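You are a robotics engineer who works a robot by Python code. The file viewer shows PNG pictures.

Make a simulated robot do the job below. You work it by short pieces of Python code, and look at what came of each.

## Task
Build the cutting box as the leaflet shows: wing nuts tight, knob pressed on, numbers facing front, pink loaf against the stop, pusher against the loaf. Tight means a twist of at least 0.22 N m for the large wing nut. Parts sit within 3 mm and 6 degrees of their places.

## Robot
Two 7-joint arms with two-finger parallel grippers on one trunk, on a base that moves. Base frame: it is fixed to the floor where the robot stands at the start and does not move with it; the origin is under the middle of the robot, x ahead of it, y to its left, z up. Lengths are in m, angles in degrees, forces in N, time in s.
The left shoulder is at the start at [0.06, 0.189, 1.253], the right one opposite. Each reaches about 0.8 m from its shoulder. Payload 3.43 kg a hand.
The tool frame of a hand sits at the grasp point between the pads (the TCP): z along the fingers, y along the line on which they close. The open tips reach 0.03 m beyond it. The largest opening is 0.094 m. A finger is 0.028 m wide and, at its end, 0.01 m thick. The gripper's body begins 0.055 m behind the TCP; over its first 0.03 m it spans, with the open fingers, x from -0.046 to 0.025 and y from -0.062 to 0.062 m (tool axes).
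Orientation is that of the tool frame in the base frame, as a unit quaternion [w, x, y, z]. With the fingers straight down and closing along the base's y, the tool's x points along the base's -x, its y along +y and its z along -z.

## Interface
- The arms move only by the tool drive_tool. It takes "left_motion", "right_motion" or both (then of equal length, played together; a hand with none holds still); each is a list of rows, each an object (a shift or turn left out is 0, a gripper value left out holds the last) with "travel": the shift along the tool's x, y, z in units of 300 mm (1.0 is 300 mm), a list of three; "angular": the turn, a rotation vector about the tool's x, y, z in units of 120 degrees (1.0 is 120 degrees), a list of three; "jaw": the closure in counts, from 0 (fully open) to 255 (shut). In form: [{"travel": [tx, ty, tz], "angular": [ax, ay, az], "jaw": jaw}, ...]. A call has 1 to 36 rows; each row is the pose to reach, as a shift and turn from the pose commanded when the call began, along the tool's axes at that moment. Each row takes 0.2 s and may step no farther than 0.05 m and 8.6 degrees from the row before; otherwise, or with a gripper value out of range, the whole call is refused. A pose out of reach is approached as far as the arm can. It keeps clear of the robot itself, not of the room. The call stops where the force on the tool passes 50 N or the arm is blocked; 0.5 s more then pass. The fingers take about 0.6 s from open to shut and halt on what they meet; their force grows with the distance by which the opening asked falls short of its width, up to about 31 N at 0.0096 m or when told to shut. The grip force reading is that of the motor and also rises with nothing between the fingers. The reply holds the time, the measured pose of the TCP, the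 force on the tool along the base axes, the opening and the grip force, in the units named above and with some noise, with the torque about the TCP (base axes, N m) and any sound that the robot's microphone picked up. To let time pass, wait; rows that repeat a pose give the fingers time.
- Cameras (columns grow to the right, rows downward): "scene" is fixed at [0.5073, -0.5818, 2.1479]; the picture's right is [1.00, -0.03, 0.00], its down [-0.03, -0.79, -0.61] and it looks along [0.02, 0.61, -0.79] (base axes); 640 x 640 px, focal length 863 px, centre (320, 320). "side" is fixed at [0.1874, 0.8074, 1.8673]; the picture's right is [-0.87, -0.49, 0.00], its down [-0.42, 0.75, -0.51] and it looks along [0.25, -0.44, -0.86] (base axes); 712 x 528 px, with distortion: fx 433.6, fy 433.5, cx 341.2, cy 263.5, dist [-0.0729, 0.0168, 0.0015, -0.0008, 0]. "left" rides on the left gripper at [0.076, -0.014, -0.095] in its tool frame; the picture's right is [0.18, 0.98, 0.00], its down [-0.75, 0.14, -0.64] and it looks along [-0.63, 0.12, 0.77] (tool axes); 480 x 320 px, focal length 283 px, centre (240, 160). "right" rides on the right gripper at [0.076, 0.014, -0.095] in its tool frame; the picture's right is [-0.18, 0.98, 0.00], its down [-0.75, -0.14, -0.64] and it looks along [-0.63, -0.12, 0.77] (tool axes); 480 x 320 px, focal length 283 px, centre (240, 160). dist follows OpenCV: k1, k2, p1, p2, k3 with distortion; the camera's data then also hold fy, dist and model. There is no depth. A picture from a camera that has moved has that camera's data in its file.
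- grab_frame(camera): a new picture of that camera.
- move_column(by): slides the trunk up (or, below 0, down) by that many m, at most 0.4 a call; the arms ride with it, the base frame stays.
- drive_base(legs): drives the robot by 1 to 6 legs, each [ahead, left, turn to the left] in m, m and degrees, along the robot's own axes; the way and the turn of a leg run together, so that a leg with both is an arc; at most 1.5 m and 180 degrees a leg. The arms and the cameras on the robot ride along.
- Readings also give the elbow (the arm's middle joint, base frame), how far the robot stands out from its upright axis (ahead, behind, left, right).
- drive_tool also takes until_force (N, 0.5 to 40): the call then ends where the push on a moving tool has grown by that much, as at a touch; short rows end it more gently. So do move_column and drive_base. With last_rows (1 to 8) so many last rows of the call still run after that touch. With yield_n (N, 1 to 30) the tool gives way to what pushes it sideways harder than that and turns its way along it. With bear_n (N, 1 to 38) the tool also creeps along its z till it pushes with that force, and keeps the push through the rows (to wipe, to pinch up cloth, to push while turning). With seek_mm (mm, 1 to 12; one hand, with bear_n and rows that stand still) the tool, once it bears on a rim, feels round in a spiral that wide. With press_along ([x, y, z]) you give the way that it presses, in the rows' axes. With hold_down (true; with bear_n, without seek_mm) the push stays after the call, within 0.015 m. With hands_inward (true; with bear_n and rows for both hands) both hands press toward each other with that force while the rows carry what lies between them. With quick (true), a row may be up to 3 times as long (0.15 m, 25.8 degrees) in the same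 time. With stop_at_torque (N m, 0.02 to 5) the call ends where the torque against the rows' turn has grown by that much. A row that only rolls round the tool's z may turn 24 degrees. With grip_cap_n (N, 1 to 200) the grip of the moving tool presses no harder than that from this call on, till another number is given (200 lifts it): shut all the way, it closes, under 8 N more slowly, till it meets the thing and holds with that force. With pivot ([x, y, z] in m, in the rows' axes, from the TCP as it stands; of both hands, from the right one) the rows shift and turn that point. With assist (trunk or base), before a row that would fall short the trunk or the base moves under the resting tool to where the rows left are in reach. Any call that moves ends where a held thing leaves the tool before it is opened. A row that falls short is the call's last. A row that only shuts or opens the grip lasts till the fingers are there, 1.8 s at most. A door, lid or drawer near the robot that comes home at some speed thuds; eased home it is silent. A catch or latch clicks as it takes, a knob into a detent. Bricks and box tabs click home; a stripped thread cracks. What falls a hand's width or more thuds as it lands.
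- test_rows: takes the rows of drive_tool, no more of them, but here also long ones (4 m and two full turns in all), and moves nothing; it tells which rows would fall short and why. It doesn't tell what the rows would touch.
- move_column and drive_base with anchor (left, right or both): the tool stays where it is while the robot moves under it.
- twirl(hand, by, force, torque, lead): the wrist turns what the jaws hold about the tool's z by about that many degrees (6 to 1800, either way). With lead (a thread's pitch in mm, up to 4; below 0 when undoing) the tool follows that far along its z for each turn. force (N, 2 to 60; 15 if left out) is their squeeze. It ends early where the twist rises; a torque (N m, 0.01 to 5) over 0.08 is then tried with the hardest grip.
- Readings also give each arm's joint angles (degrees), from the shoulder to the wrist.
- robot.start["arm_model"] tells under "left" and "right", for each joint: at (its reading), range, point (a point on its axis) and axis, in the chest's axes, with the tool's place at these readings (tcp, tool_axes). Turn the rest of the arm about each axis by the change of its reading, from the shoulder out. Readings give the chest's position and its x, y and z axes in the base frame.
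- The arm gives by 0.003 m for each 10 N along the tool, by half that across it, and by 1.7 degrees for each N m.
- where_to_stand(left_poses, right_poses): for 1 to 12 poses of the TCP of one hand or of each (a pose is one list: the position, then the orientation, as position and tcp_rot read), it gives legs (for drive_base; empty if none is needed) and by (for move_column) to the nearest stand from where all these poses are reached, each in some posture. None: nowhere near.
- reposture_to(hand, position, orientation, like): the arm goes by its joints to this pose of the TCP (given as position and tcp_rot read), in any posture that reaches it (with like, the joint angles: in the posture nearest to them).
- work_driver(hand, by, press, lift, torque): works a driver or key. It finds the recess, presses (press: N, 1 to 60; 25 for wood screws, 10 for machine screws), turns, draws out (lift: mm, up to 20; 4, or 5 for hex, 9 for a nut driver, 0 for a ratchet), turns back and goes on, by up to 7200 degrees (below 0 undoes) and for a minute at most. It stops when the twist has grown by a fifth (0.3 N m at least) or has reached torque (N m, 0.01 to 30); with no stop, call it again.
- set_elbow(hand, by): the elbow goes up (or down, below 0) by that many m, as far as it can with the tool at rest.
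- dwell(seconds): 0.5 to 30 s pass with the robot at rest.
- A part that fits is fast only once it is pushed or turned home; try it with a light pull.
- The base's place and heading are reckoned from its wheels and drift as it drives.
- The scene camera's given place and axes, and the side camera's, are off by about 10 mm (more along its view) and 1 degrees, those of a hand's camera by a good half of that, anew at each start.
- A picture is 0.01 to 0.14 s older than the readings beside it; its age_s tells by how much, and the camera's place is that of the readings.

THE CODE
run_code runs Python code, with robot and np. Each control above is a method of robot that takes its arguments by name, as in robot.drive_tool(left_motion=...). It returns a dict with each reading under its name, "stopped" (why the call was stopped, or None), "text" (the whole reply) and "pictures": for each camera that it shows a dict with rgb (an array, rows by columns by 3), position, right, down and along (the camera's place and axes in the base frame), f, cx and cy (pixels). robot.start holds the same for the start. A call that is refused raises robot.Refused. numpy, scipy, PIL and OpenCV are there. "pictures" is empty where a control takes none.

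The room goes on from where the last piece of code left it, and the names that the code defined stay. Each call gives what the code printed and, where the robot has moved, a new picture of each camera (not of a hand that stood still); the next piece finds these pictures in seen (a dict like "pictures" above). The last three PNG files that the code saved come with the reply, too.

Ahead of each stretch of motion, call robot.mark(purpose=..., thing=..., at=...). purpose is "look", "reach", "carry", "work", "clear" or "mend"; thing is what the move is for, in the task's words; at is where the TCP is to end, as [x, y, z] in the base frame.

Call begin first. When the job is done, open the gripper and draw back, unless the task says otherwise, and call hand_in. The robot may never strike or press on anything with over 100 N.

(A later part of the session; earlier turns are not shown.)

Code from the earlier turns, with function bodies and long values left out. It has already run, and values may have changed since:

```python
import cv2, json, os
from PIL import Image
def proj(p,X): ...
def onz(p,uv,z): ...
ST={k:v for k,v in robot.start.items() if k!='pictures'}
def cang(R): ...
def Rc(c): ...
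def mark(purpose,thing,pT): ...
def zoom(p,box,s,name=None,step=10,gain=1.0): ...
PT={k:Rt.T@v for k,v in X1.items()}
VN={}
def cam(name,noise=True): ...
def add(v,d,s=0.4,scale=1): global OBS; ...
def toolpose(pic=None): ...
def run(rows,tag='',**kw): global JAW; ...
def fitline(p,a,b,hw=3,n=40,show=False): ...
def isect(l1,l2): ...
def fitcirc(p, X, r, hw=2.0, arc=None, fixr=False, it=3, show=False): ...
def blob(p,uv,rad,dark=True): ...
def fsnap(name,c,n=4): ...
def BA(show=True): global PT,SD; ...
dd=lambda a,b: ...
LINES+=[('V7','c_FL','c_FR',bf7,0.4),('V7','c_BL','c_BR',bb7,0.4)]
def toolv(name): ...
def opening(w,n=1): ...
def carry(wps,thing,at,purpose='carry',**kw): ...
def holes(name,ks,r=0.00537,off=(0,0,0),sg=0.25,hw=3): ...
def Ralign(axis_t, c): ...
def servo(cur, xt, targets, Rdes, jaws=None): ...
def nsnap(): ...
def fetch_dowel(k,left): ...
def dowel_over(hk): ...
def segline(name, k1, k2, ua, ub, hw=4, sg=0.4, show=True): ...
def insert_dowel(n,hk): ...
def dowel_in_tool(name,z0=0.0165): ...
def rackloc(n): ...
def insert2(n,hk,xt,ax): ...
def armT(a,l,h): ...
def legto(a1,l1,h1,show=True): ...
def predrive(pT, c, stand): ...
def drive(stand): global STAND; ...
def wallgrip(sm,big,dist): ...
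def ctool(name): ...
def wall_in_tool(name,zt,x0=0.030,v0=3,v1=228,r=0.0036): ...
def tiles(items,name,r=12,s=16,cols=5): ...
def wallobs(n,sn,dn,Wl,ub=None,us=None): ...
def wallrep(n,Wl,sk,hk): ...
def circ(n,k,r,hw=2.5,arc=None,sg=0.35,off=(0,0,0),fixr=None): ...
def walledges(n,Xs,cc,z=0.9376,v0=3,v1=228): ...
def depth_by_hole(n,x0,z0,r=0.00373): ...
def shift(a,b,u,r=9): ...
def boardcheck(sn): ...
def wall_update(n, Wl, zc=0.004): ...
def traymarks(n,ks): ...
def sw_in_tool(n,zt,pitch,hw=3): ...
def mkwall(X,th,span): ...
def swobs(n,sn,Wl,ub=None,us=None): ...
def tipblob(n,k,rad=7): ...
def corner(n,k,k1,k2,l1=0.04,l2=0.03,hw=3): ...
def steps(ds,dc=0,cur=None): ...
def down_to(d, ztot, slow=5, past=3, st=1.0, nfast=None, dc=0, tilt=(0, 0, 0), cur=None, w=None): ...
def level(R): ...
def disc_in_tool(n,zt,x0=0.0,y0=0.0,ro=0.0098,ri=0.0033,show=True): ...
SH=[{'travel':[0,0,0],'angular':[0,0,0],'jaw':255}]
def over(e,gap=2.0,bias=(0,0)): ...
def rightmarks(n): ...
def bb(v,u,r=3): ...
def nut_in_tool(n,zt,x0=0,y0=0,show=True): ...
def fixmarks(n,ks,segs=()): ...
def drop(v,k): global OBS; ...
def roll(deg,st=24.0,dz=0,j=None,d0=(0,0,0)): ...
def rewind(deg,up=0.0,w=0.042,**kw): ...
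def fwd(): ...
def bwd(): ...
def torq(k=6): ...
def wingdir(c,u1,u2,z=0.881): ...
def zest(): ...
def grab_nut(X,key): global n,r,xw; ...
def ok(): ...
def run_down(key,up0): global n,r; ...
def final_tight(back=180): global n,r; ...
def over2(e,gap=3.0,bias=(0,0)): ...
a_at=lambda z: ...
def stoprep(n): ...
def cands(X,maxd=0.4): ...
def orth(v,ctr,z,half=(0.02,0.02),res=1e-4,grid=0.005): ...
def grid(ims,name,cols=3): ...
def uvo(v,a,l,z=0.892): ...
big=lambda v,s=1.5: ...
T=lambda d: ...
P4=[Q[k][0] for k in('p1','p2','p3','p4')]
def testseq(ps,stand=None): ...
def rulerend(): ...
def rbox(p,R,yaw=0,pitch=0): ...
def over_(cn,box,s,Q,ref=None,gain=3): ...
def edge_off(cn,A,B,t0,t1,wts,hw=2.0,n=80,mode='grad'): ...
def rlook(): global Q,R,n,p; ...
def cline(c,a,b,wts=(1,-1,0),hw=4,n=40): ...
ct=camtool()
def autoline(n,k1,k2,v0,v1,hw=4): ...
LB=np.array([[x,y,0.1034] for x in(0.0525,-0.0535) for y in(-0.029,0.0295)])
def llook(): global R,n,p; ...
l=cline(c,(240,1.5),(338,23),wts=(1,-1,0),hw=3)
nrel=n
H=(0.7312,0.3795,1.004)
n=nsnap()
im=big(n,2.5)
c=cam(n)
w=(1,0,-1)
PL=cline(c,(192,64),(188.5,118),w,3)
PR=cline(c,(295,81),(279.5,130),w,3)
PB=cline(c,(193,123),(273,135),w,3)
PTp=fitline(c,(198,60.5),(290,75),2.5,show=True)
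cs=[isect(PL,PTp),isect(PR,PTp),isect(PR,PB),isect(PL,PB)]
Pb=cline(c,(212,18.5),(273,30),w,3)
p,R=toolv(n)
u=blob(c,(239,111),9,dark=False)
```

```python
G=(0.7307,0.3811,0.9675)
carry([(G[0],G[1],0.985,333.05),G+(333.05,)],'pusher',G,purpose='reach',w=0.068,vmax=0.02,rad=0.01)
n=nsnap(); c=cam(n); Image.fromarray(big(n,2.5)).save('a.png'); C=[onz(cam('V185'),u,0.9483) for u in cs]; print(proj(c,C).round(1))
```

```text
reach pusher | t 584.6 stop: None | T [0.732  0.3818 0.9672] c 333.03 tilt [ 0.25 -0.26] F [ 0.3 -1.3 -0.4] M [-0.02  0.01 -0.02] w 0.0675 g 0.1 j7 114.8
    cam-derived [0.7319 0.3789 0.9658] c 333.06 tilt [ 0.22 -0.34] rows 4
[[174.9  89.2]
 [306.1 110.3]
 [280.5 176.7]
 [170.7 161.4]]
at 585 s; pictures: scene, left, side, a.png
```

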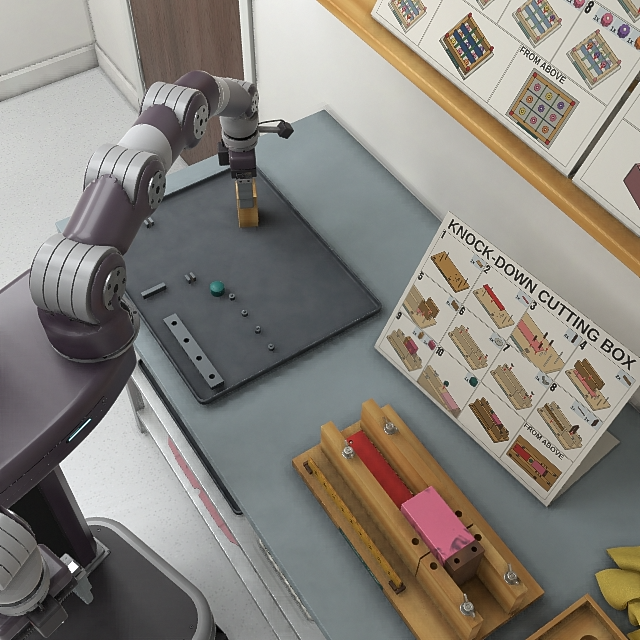

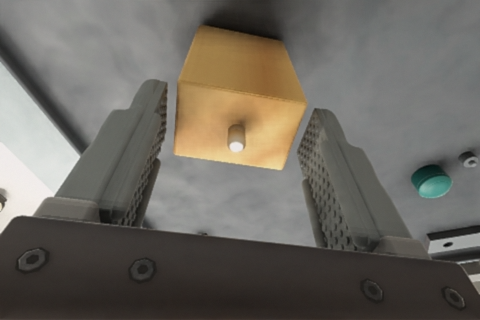

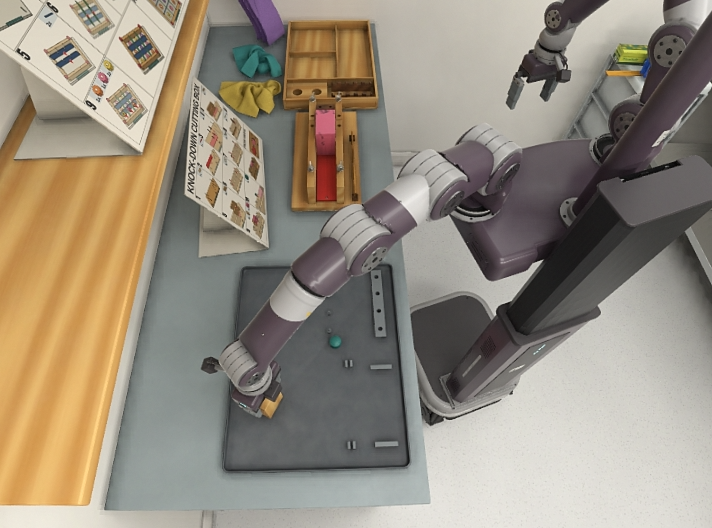

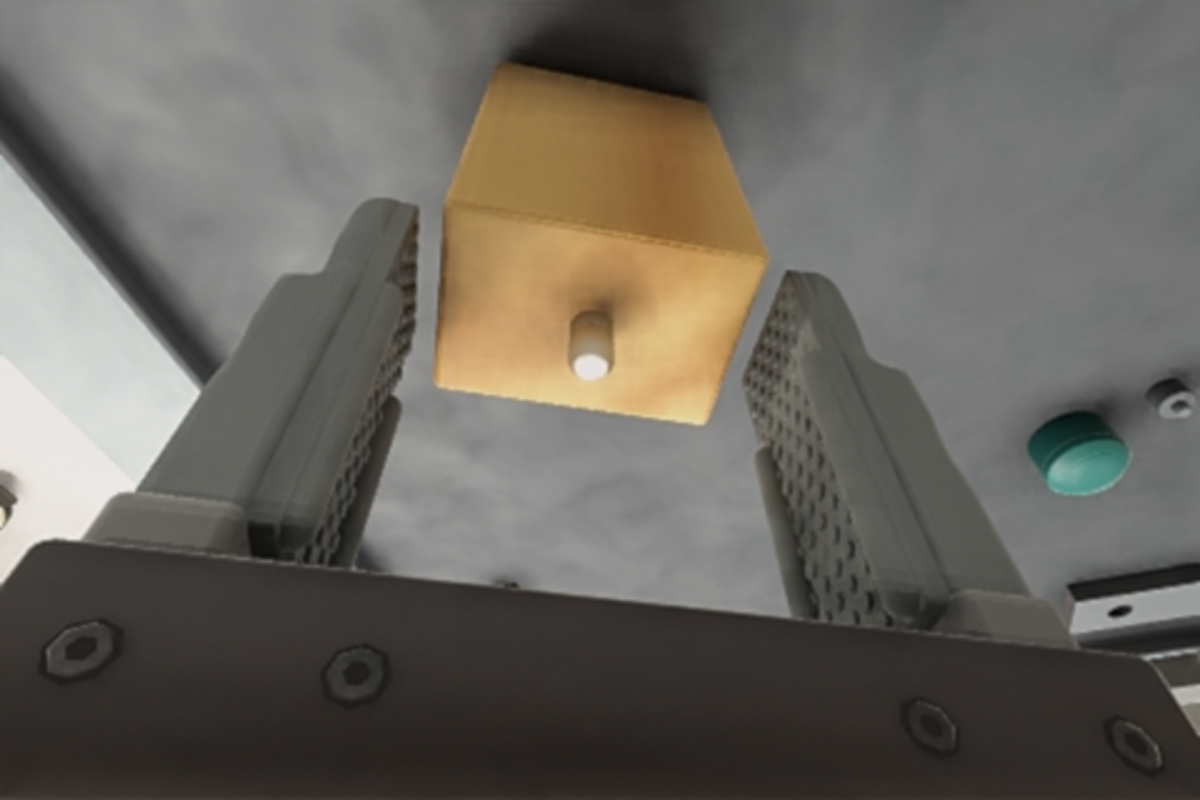

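```python
def pushcorners(n,g):
    c=cam(n); w=(1,0,-1); g=np.array(g,float); mid=lambda i,j,t:g[i]+(g[j]-g[i])*t
    PL=cline(c,mid(0,3,.1),mid(0,3,.9),w,3); PR=cline(c,mid(1,2,.1),mid(1,2,.9),w,3); PB=cline(c,mid(3,2,.1),mid(3,2,.9),w,3); PTp=fitline(c,mid(0,1,.1),mid(0,1,.9),2.5)
    return [isect(PL,PTp),isect(PR,PTp),isect(PR,PB),isect(PL,PB)]
cs2=pushcorners(n,[(177.5,81.5),(307.5,103.5),(282.5,170.5),(173.5,154.5)])
for zt in(0.018,0.019,0.020):
    C=np.array([onz(ct,u,zt) for u in cs2]); print(zt,(C.mean(0)*1e3).round(1),[round(1e3*np.linalg.norm(C[i]-C[(i+1)%4]),1) for i in range(4)])
C=np.array([onz(ct,u,0.019) for u in cs2])
if abs(C.mean(0)[1])<0.0012 and abs(np.linalg.norm(C[2]-C[3])-0.056)<0.0009:
    run(SH,'shut'); n=nsnap(); Image.fromarray(big(n,2.5)).save('a.png')
```

```text
mad 0.08 mad 0.11 mad 0.06 0.018 [ 1.2 -1.1 18. ] [np.float64(54.5), np.float64(39.5), np.float64(55.0), np.float64(37.5)]
0.019 [ 0.6 -1.  19. ] [np.float64(55.0), np.float64(39.8), np.float64(55.5), np.float64(37.9)]
0.02 [-0.1 -0.8 20. ] [np.float64(55.5), np.float64(40.2), np.float64(56.0), np.float64(38.2)]
shut | t 585.6 stop: None | T [0.7321 0.382  0.9667] c 333.49 tilt [-0.26 -0.25] F [-0.1 -0.5  0.3] M [-0.01  0.02 -0.01] w 0.055 g 30.3 j7 115.4
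    cam-derived [0.7309 0.3796 0.9648] c 333.38 tilt [-0.19 -0.27] rows 1
at 586 s; pictures: scene, left, side, a.png
```

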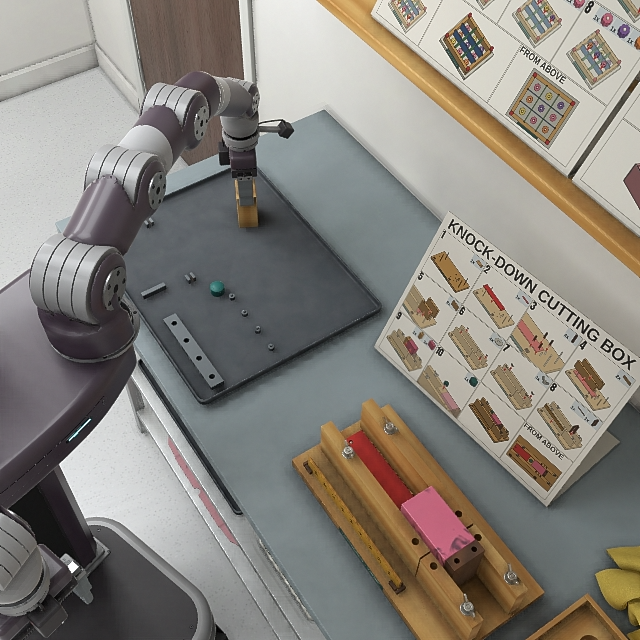

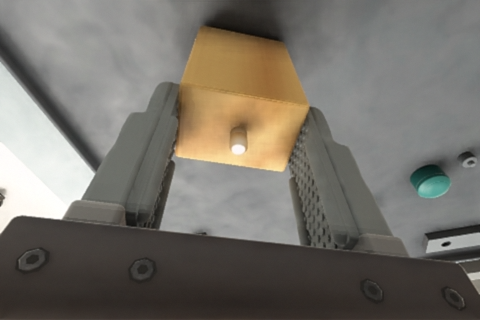

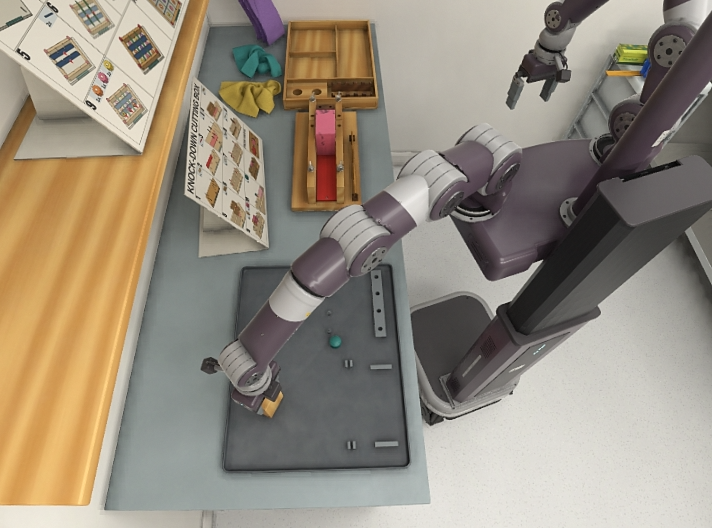

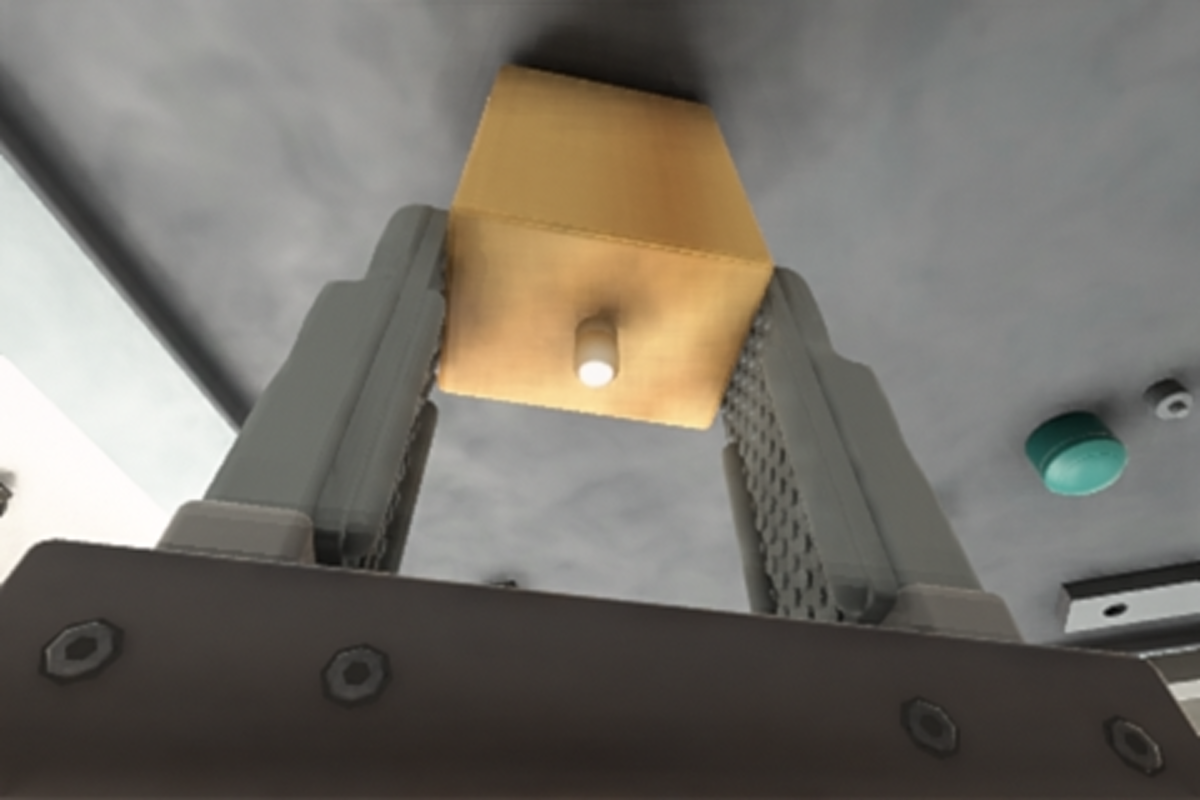

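```python
nP=n; cs3=pushcorners(n,[(179.5,83),(309.5,105.5),(284,172),(175.5,156)])
C=np.array([onz(ct,u,0.0195) for u in cs3]); print((C*1e3).round(1))
p=toolpose()[0]
carry([(p[0],p[1],1.008,None),(0.655,0.26,1.085,316),(0.60,-0.05,1.108,280),(0.60,-0.30,1.108,270),(0.600,-0.324,1.080,269.9)],'pusher',(0.600,-0.334,0.991),rad=0.04,vmax=0.036)
n=nsnap(); fsnap('S188','scene',8); print(n); Image.fromarray(big(n,2.5)).save('a.png')
```

```text
mad 0.34 mad 0.13 mad 0.05 [[ 19.  -27.9  19.5]
 [ 19.2  28.2  19.5]
 [-20.4  28.   19.5]
 [-20.2 -27.4  19.5]]
carry pusher | t 591.7 stop: None | T [ 0.599  -0.3228  1.0792] c 270.00 tilt [0.24 0.27] F [-0.6  0.7 -1.4] M [-0.01  0.02 -0.01] w 0.055 g 31.2 j7 140.6
    cam-derived [ 0.5974 -0.3226  1.0775] c 270.09 tilt [0.17 0.22] rows 25
V188
at 592 s; pictures: scene, left, side, a.png
```

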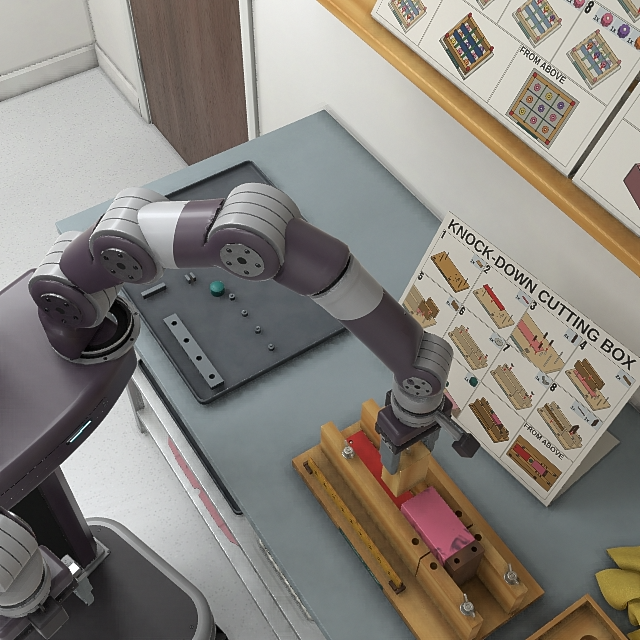

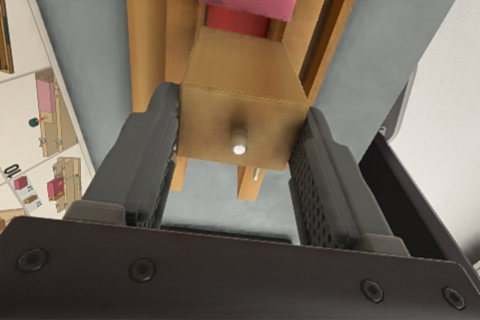

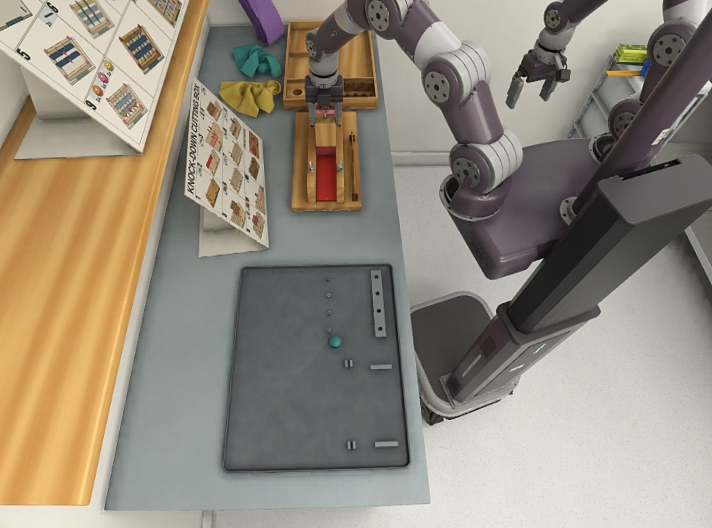

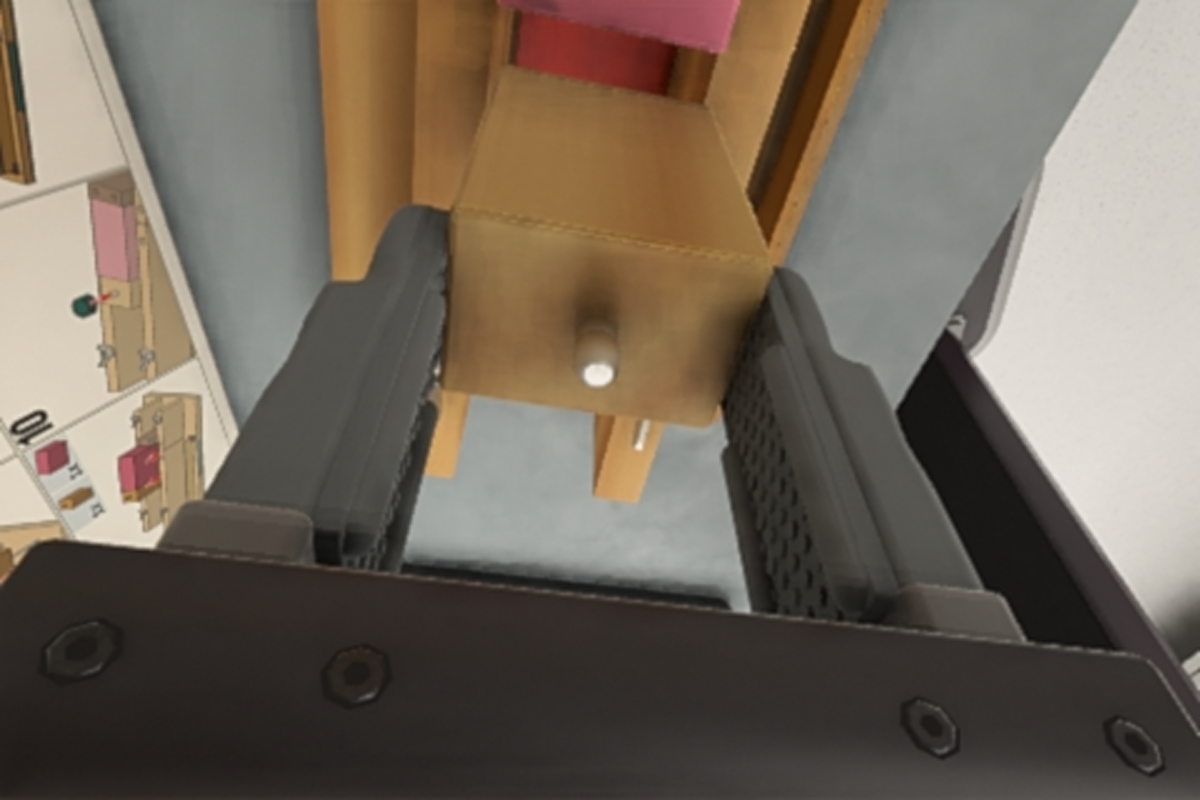

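```python
autoline(n,'c_BL','c_BR',3,105); autoline(n,'c_FL','c_FR',3,95); BA(show=False); p,R=toolv(n); print(p,cang(R),np.degrees(R[:2,2]),VN[n]*1e3)
cP=cam(nP); f=cline(cP,(206,27),(280,41),(1,0,-1),3); fl=cline(cP,(198,33),(182,75),(1,0,-1),3); fr=cline(cP,(286,48),(306,97),(1,0,-1),3)
F=np.array([onz(ct,isect(f,q),0.104) for q in(fl,fr)]); print('\nfoot front corners',(F*1e3).round(1))
PXT=np.array([F[:,0].mean()-0.020,F[:,1].mean(),0.104]); print(PXT,p+R@PXT)
c=cam(n); le=cline(c,(210,4.5),(285,20),(0,-1,1),3); print('loaf end',[onz(c,u,0.9725) for u in le])
print('foot corners',p+F@R.T)
for a in (0.5695,0.6307): edge_off(n,np.array([a,-0.352,0.957]),np.array([a,-0.338,0.957]),0,1,[0,1,0],hw=3)
```

```text
line mad 0.11 g 19.0
line mad 0.1 g 9.6
[ 0.5982 -0.3226  1.0773] 270.04138767014354 [0.2183 0.2163] [ 0.6676 -0.0009 -0.2444 -0.0454 -0.8232 -0.7547]
mad 0.06 mad 0.05 mad 0.03 
foot front corners [[ 19.8 -28.  104. ]
 [ 19.5  27.3 104. ]]
[-0.0003 -0.0004  0.104 ] [ 0.599  -0.3219  0.9733]
mad 0.27 loaf end [array([ 0.6221, -0.3549,  0.9725]), array([ 0.5744, -0.3545,  0.9725])]
foot corners [[ 0.6267 -0.342   0.9733]
 [ 0.5713 -0.3418  0.9731]]
V188 a-offset mm [0.11 0.12 0.15 0.26 0.19 0.17 0.15 0.26] at ends [0.12 0.23] slope deg 0.461
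V188 a-offset mm [-0.38 -0.91 -0.88 -0.85 -0.52 -0.07 -0.24  0.24] at ends [-0.94  0.04] slope deg 4.005
at 592 s; pictures: none, as the robot has not moved
```

```python
mark('carry','pusher',(0.600,-0.334,0.992))
run(servo(toolv(n),PXT,[((0.6000,-0.3235,0.961),3),((0.6000,-0.3295,0.8905),14)],Rc(269.9)),'in',until_force=5)
n=nsnap(); autoline(n,'c_BL','c_BR',3,130); autoline(n,'c_FL','c_FR',3,60); BA(show=False); p,R=toolv(n); print(p,cang(R),np.degrees(R[:2,2]),p+R@PXT); Image.fromarray(big(n,2.5)).save('a.png')
```

```text
in | t 595.5 stop: None | T [ 0.6    -0.3297  0.996 ] c 269.64 tilt [0.04 0.16] F [-0.1  1.  -1.5] M [0. 0. 0.] w 0.055 g 31.4 j7 140.3
    cam-derived [ 0.5994 -0.3318  0.9949] c 269.57 tilt [-0.08  0.13] rows 17
line mad 0.07 g 16.9
line mad 0.05 g 43.8
[ 0.5986 -0.3318  0.9976] 269.5471703892184 [-0.1324  0.1563] [ 0.5988 -0.3312  0.8936]
at 595 s; pictures: scene, left, side, a.png
```

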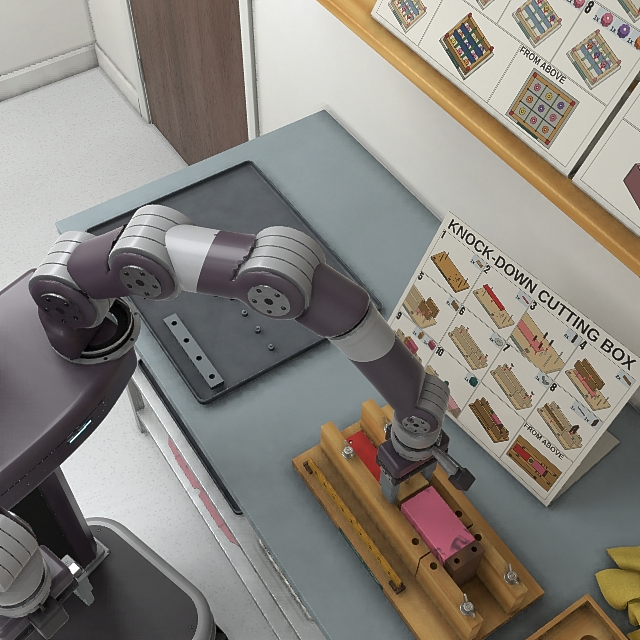

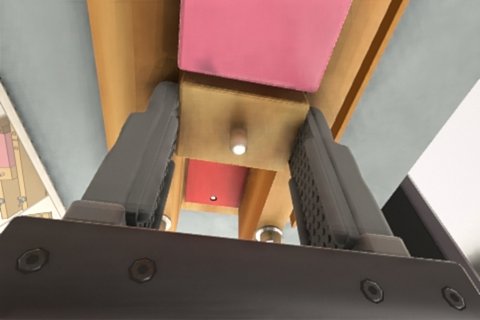

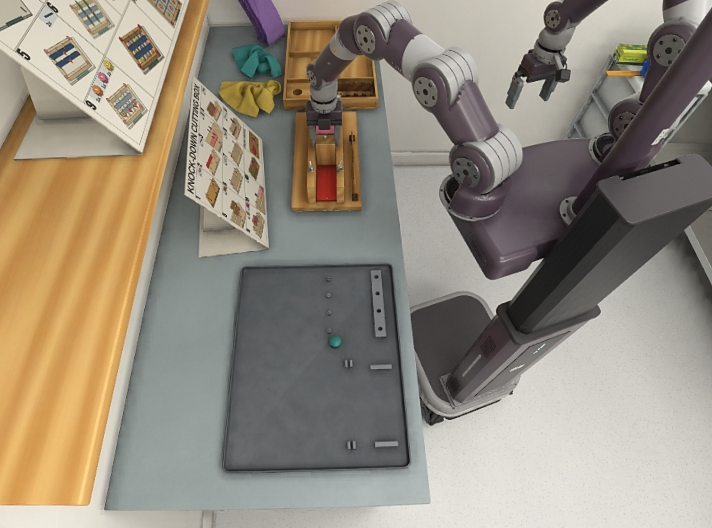

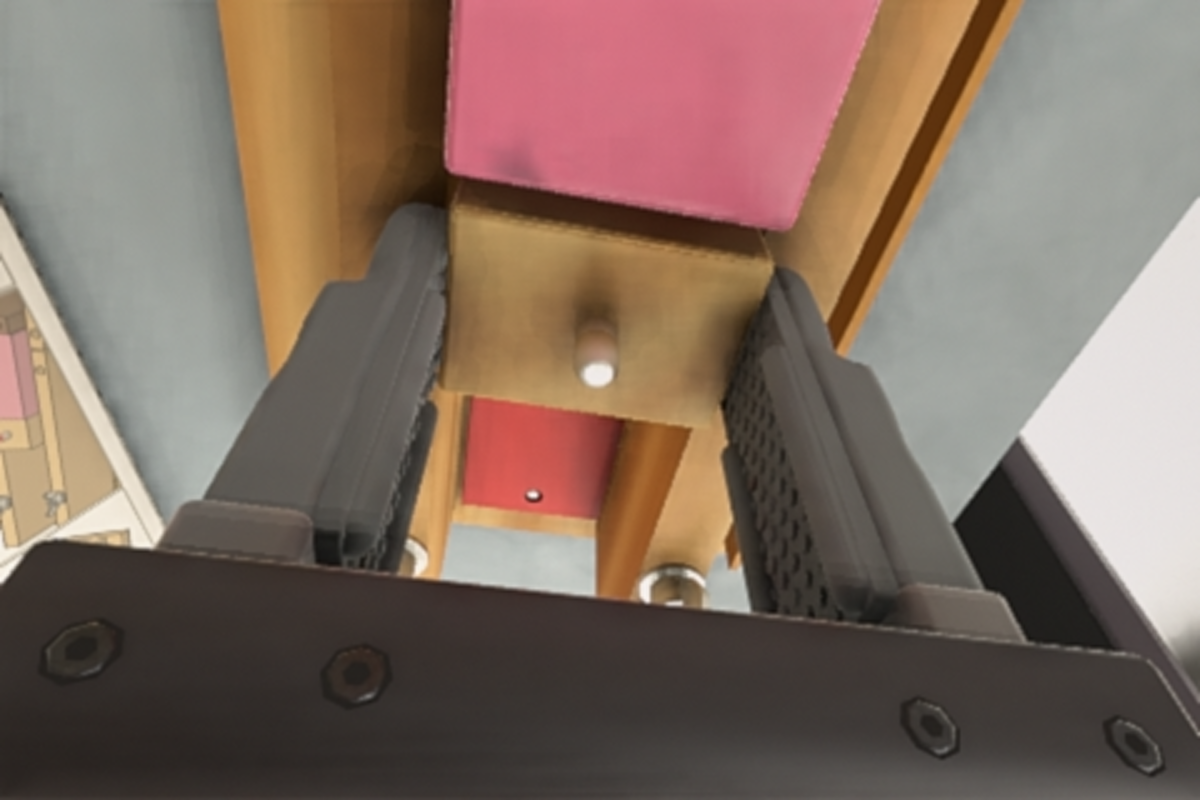

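```python
LINES.pop(); VN[n]=np.zeros(6); c=cam(n)
l=cline(c,(409.5,2),(351,120),(1,0,-1),2.5); LINES.append((n,'c_FL','c_FR',l,0.4)); add(n,{'pinLt':blob(c,(213.3,198),4,dark=False)},0.5)
BA(show=False); p,R=toolv(n); print(p,cang(R),np.degrees(R[:2,2]),p+R@PXT,VN[n]*1e3)
c=cam(n); le=cline(c,(186,70.5),(308,92),(0,-1,1),3); print('loaf end',[onz(c,u,0.9725) for u in le])
ll=cline(c,(181,3),(178.3,62),(0,-1,1),3); lr=cline(c,(351,3),(320,84),(0,-1,1),3); print('loaf sides',[onz(c,u,0.9712) for u in list(ll)+list(lr)])
```

```text
mad 0.03 [ 0.6001 -0.3316  0.9939] 269.56025888347057 [-0.0413  0.1175] [ 0.6004 -0.3311  0.8899] [ 0.6578  0.2137 -0.9432 -0.1932 -0.7393 -0.2576]
mad 0.14 loaf end [array([ 0.6259, -0.3558,  0.9725]), array([ 0.5742, -0.3558,  0.9725])]
mad 0.19 mad 0.06 loaf sides [array([ 0.6292, -0.3797,  0.9712]), array([ 0.6293, -0.3583,  0.9712]), array([ 0.57  , -0.3906,  0.9712]), array([ 0.5701, -0.3596,  0.9712])]
at 595 s; pictures: none, as the robot has not moved
```

```python
mark('work','pusher',(0.600,-0.335,0.992))
run(steps([(-0.3*min(1,i/2),-1.0*i,-min(1.0,0.5*i)) for i in range(1,10)],dc=0.35,cur=toolv(n)),'to loaf',until_force=3)
def plook():
    global n,p,R
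    n=nsnap(); c=cam(n); autoline(n,'c_BL','c_BR',3,130); add(n,{'pinLt':blob(c,proj(c,PT['pinLt'])[0],4,dark=False)},0.5)
    U=proj(c,np.linspace(PT['c_FL'],PT['c_FR'],800)); l=cline(c,U[np.abs(U[:,1]-3).argmin()],U[np.abs(U[:,1]-120).argmin()],(1,0,-1),3); LINES.append((n,'c_FL','c_FR',l,0.4))
    BA(show=False); p,R=toolv(n); print(n,p,cang(R),np.degrees(R[:2,2]),'foot',p+R@PXT,VN[n]*1e3); Image.fromarray(big(n,2.5)).save('a.png')
plook()
```

```text
to loaf | t 597.6 stop: stopped in row 8 (left hand): the force on the tool changed by as much as was asked; the commanded pose now lies on the row's line, as far along as the tool got | T [ 0.6012 -0.3345  0.9937] c 270.15 tilt [-0.12  0.2 ] F [-0.2  2.1 -0.9] M [ 0.04 -0.03  0.07] w 0.055 g 30.9 j7 141.3
    ["stopped in row 8 (left hand): the force on the tool changed by as much as was asked; the commanded pose now lies on the row's line, as far along as the tool got"]
    cam-derived [ 0.5996 -0.3366  0.9918] c 270.19 tilt [-0.12  0.17] rows 9
line mad 0.07 g 16.6
mad 0.05 V190 [ 0.5999 -0.3361  0.9923] 270.17311101868927 [-0.1099  0.206 ] foot [ 0.6001 -0.3353  0.8883] [ 0.2923  0.4227  0.5077  0.5417 -0.2602 -0.3311]
at 598 s; pictures: scene, left, side, a.png
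```

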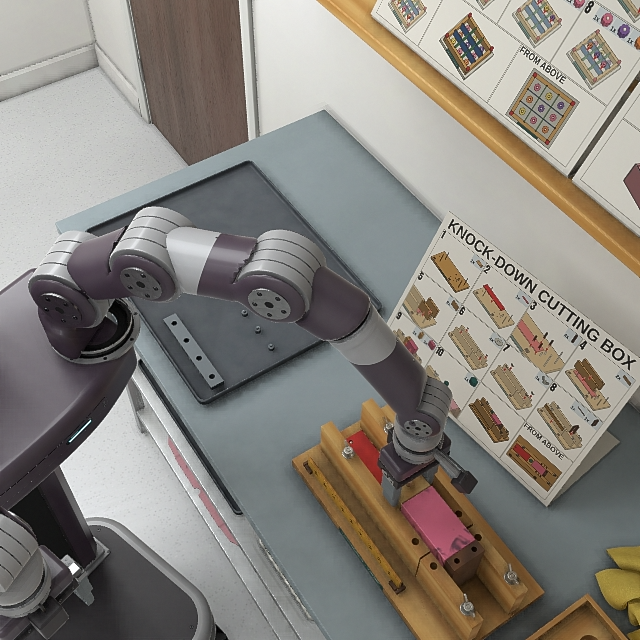

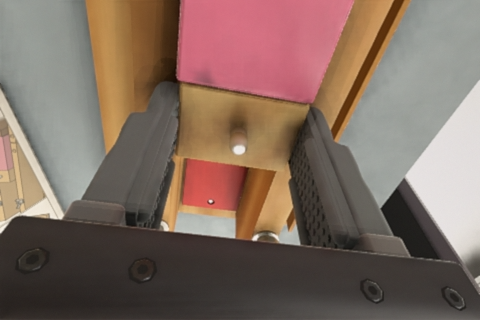

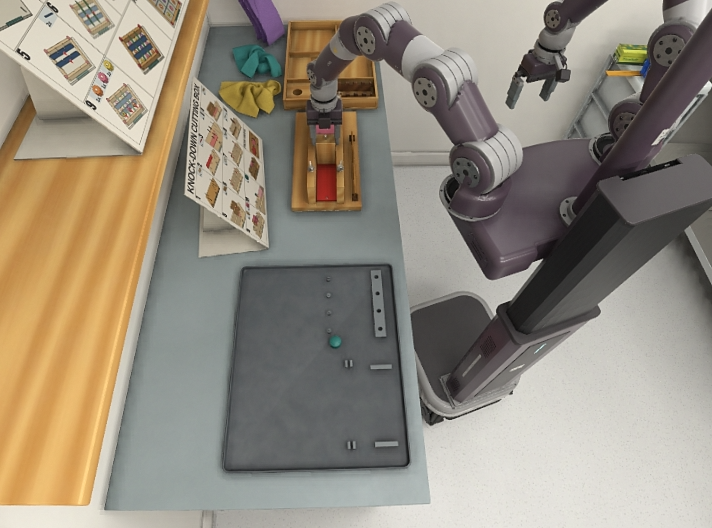

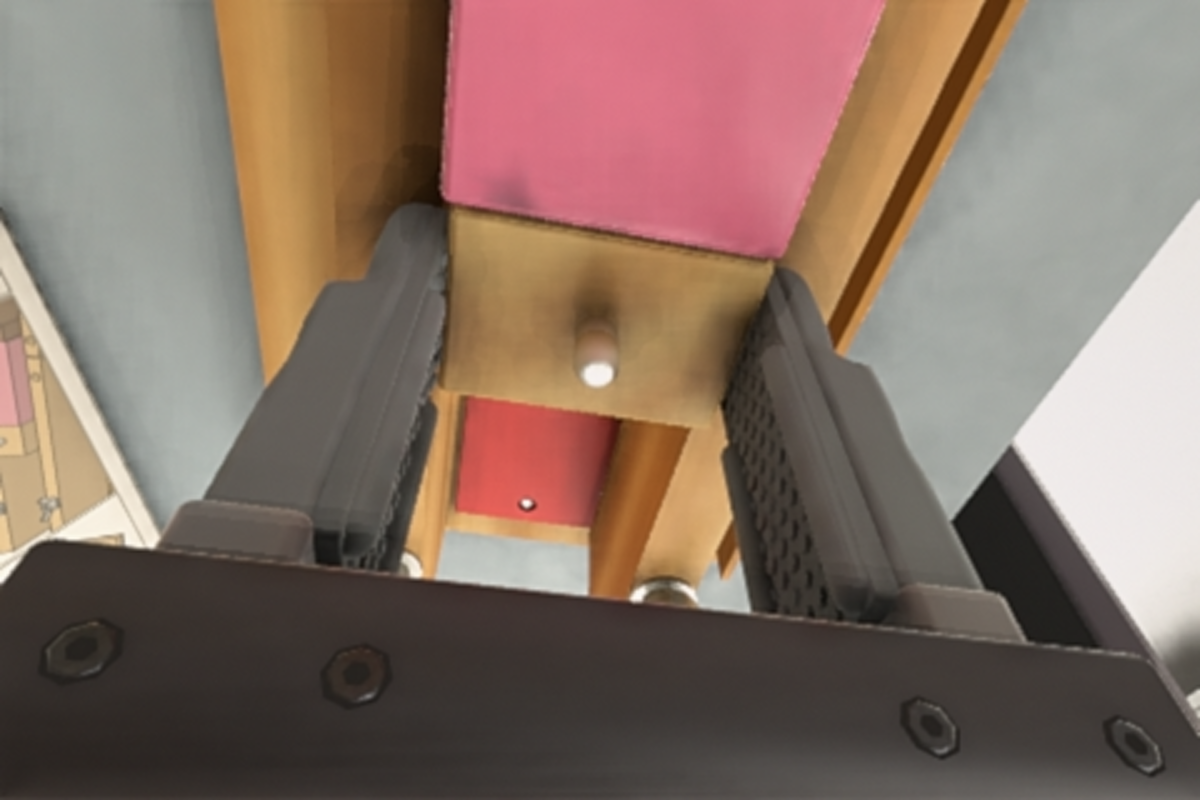

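```python
run(steps([(0,0,-0.8*i) for i in range(1,7)]),'set',until_force=3)
plook()
if ST.get('stopped') or 1: print((p+R@PXT)[2])
```

```text
set | t 599.1 stop: stopped in row 5 (left hand): the force on the tool changed by as much as was asked; the commanded pose now lies on the row's line, as far along as the tool got | T [ 0.6    -0.3345  0.9918] c 270.15 tilt [-0.12  0.2 ] F [-0.1  1.5  0.9] M [-0.01  0.06  0.01] w 0.055 g 31.0 j7 141.0
    ["stopped in row 5 (left hand): the force on the tool changed by as much as was asked; the commanded pose now lies on the row's line, as far along as the tool got"]
    cam-derived [ 0.6005 -0.3363  0.9909] c 270.22 tilt [-0.24  0.22] rows 6
line mad 0.07 g 17.4
mad 0.06 V191 [ 0.6007 -0.3362  0.9904] 270.19234944684007 [-0.2316  0.2127] foot [ 0.6006 -0.3354  0.8864] [ 0.1043  0.1379 -0.4784 -0.1493 -0.1324 -0.4363]
0.8863645511810038
at 599 s; pictures: scene, side, a.png
```

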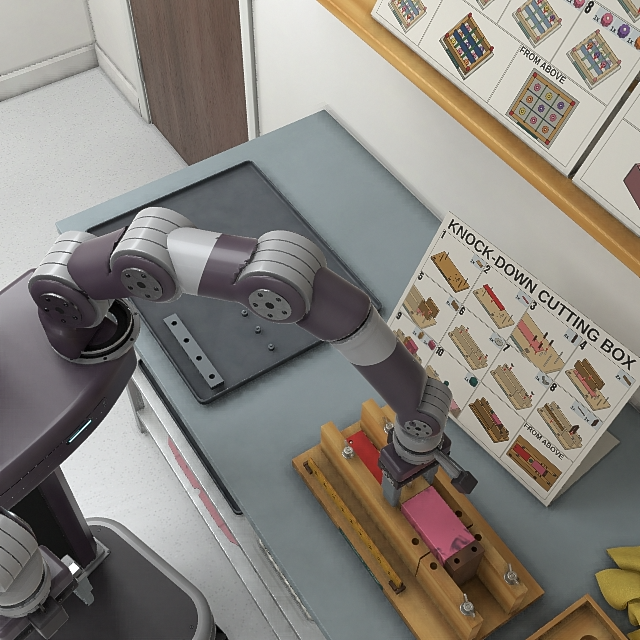

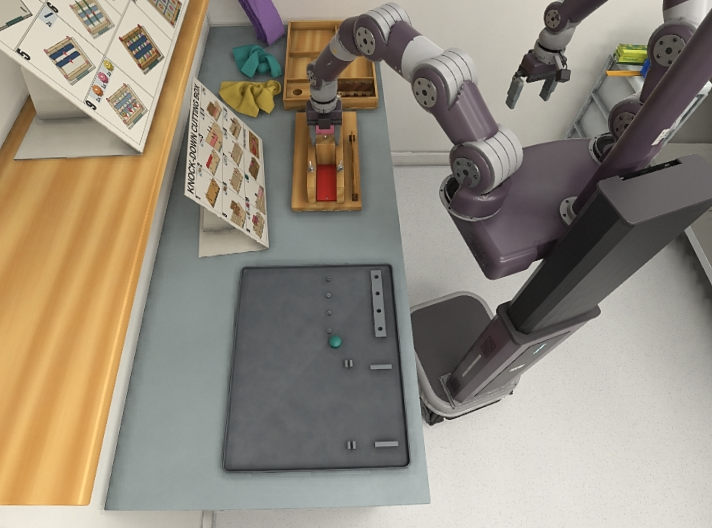

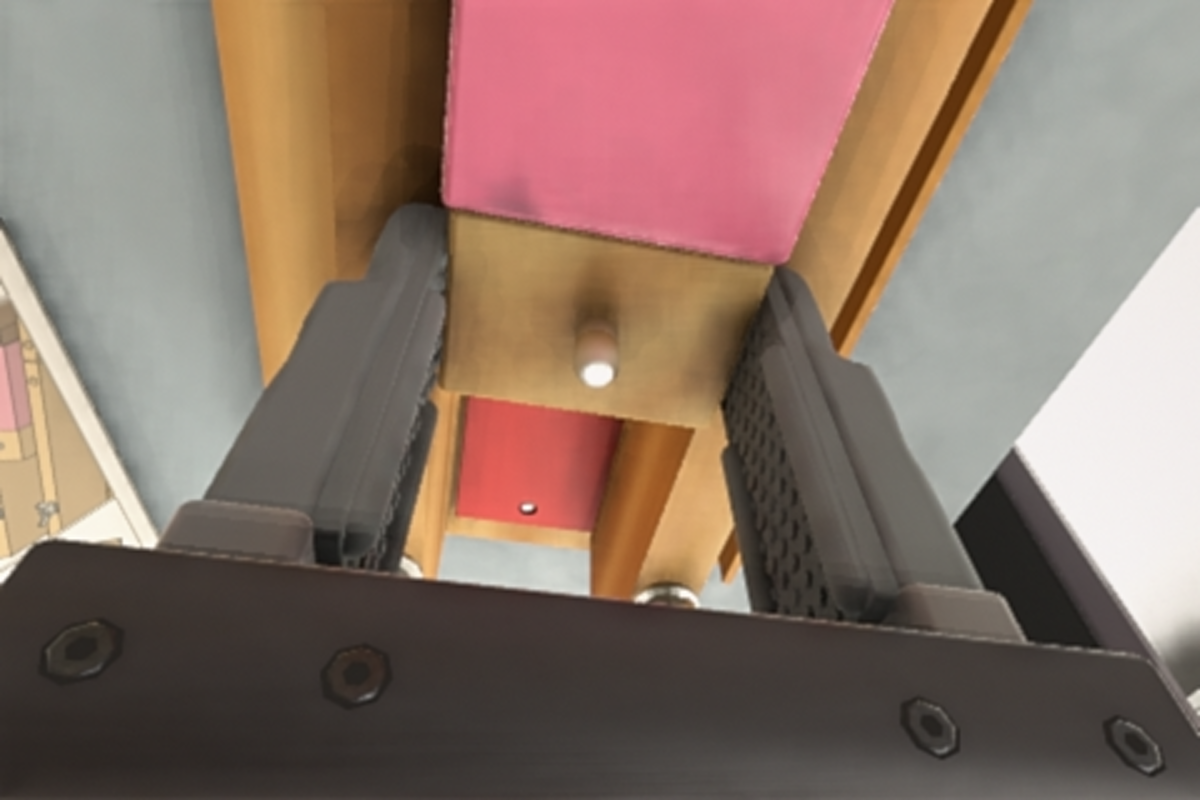

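```python
print(PT['g1'],PT['knob'])
mark('clear','pusher',(0.600,-0.333,1.04))
run(opening(0.068),'open')
n=nsnap(); nrel=n
p=toolpose()[0]
H=(0.5803,0.2393,0.938)
carry([(p[0],p[1]+0.002,1.052,None),(0.595,-0.12,1.052,270),(0.5803,0.225,0.985,None),H+(270,)],'green knob',(0.5803,0.2393,0.898),purpose='reach',w=0.044,rad=0.035,jspan=(0.3,0.8))
n=nsnap(); fsnap('S193','scene',8); fsnap('D193','side',8); print(nrel,n)
Image.fromarray(big(n,2.5)).save('a.png'); zoom(cam('S193'),(360,440,520,600),6,'b.png'); Image.fromarray(big(nrel,2)).save('c.png')
```

```text
[0.595  0.2094 0.8695] [0.58   0.2397 0.8792]
open | t 599.7 stop: None | T [ 0.6003 -0.335   0.9915] c 270.15 tilt [-0.12  0.2 ] F [-0.2  1.  -0.5] M [-0.02  0.02  0.01] w 0.0684 g 0.1 j7 141.0
    cam-derived [ 0.5993 -0.336   0.9905] c 270.21 tilt [-0.22  0.2 ] rows 1
reach green knob | t 604.5 stop: None | T [0.5835 0.2392 0.9361] c 269.74 tilt [ 0.23 -0.4 ] F [-0.4  0.2 -0.3] M [-0.01  0.   -0.02] w 0.0445 g 0.0 j7 52.2
    cam-derived [0.5822 0.2391 0.9348] c 269.78 tilt [ 0.21 -0.45] rows 19
V192 V193
at 605 s; pictures: scene, left, side, a.png, b.png, c.png
```

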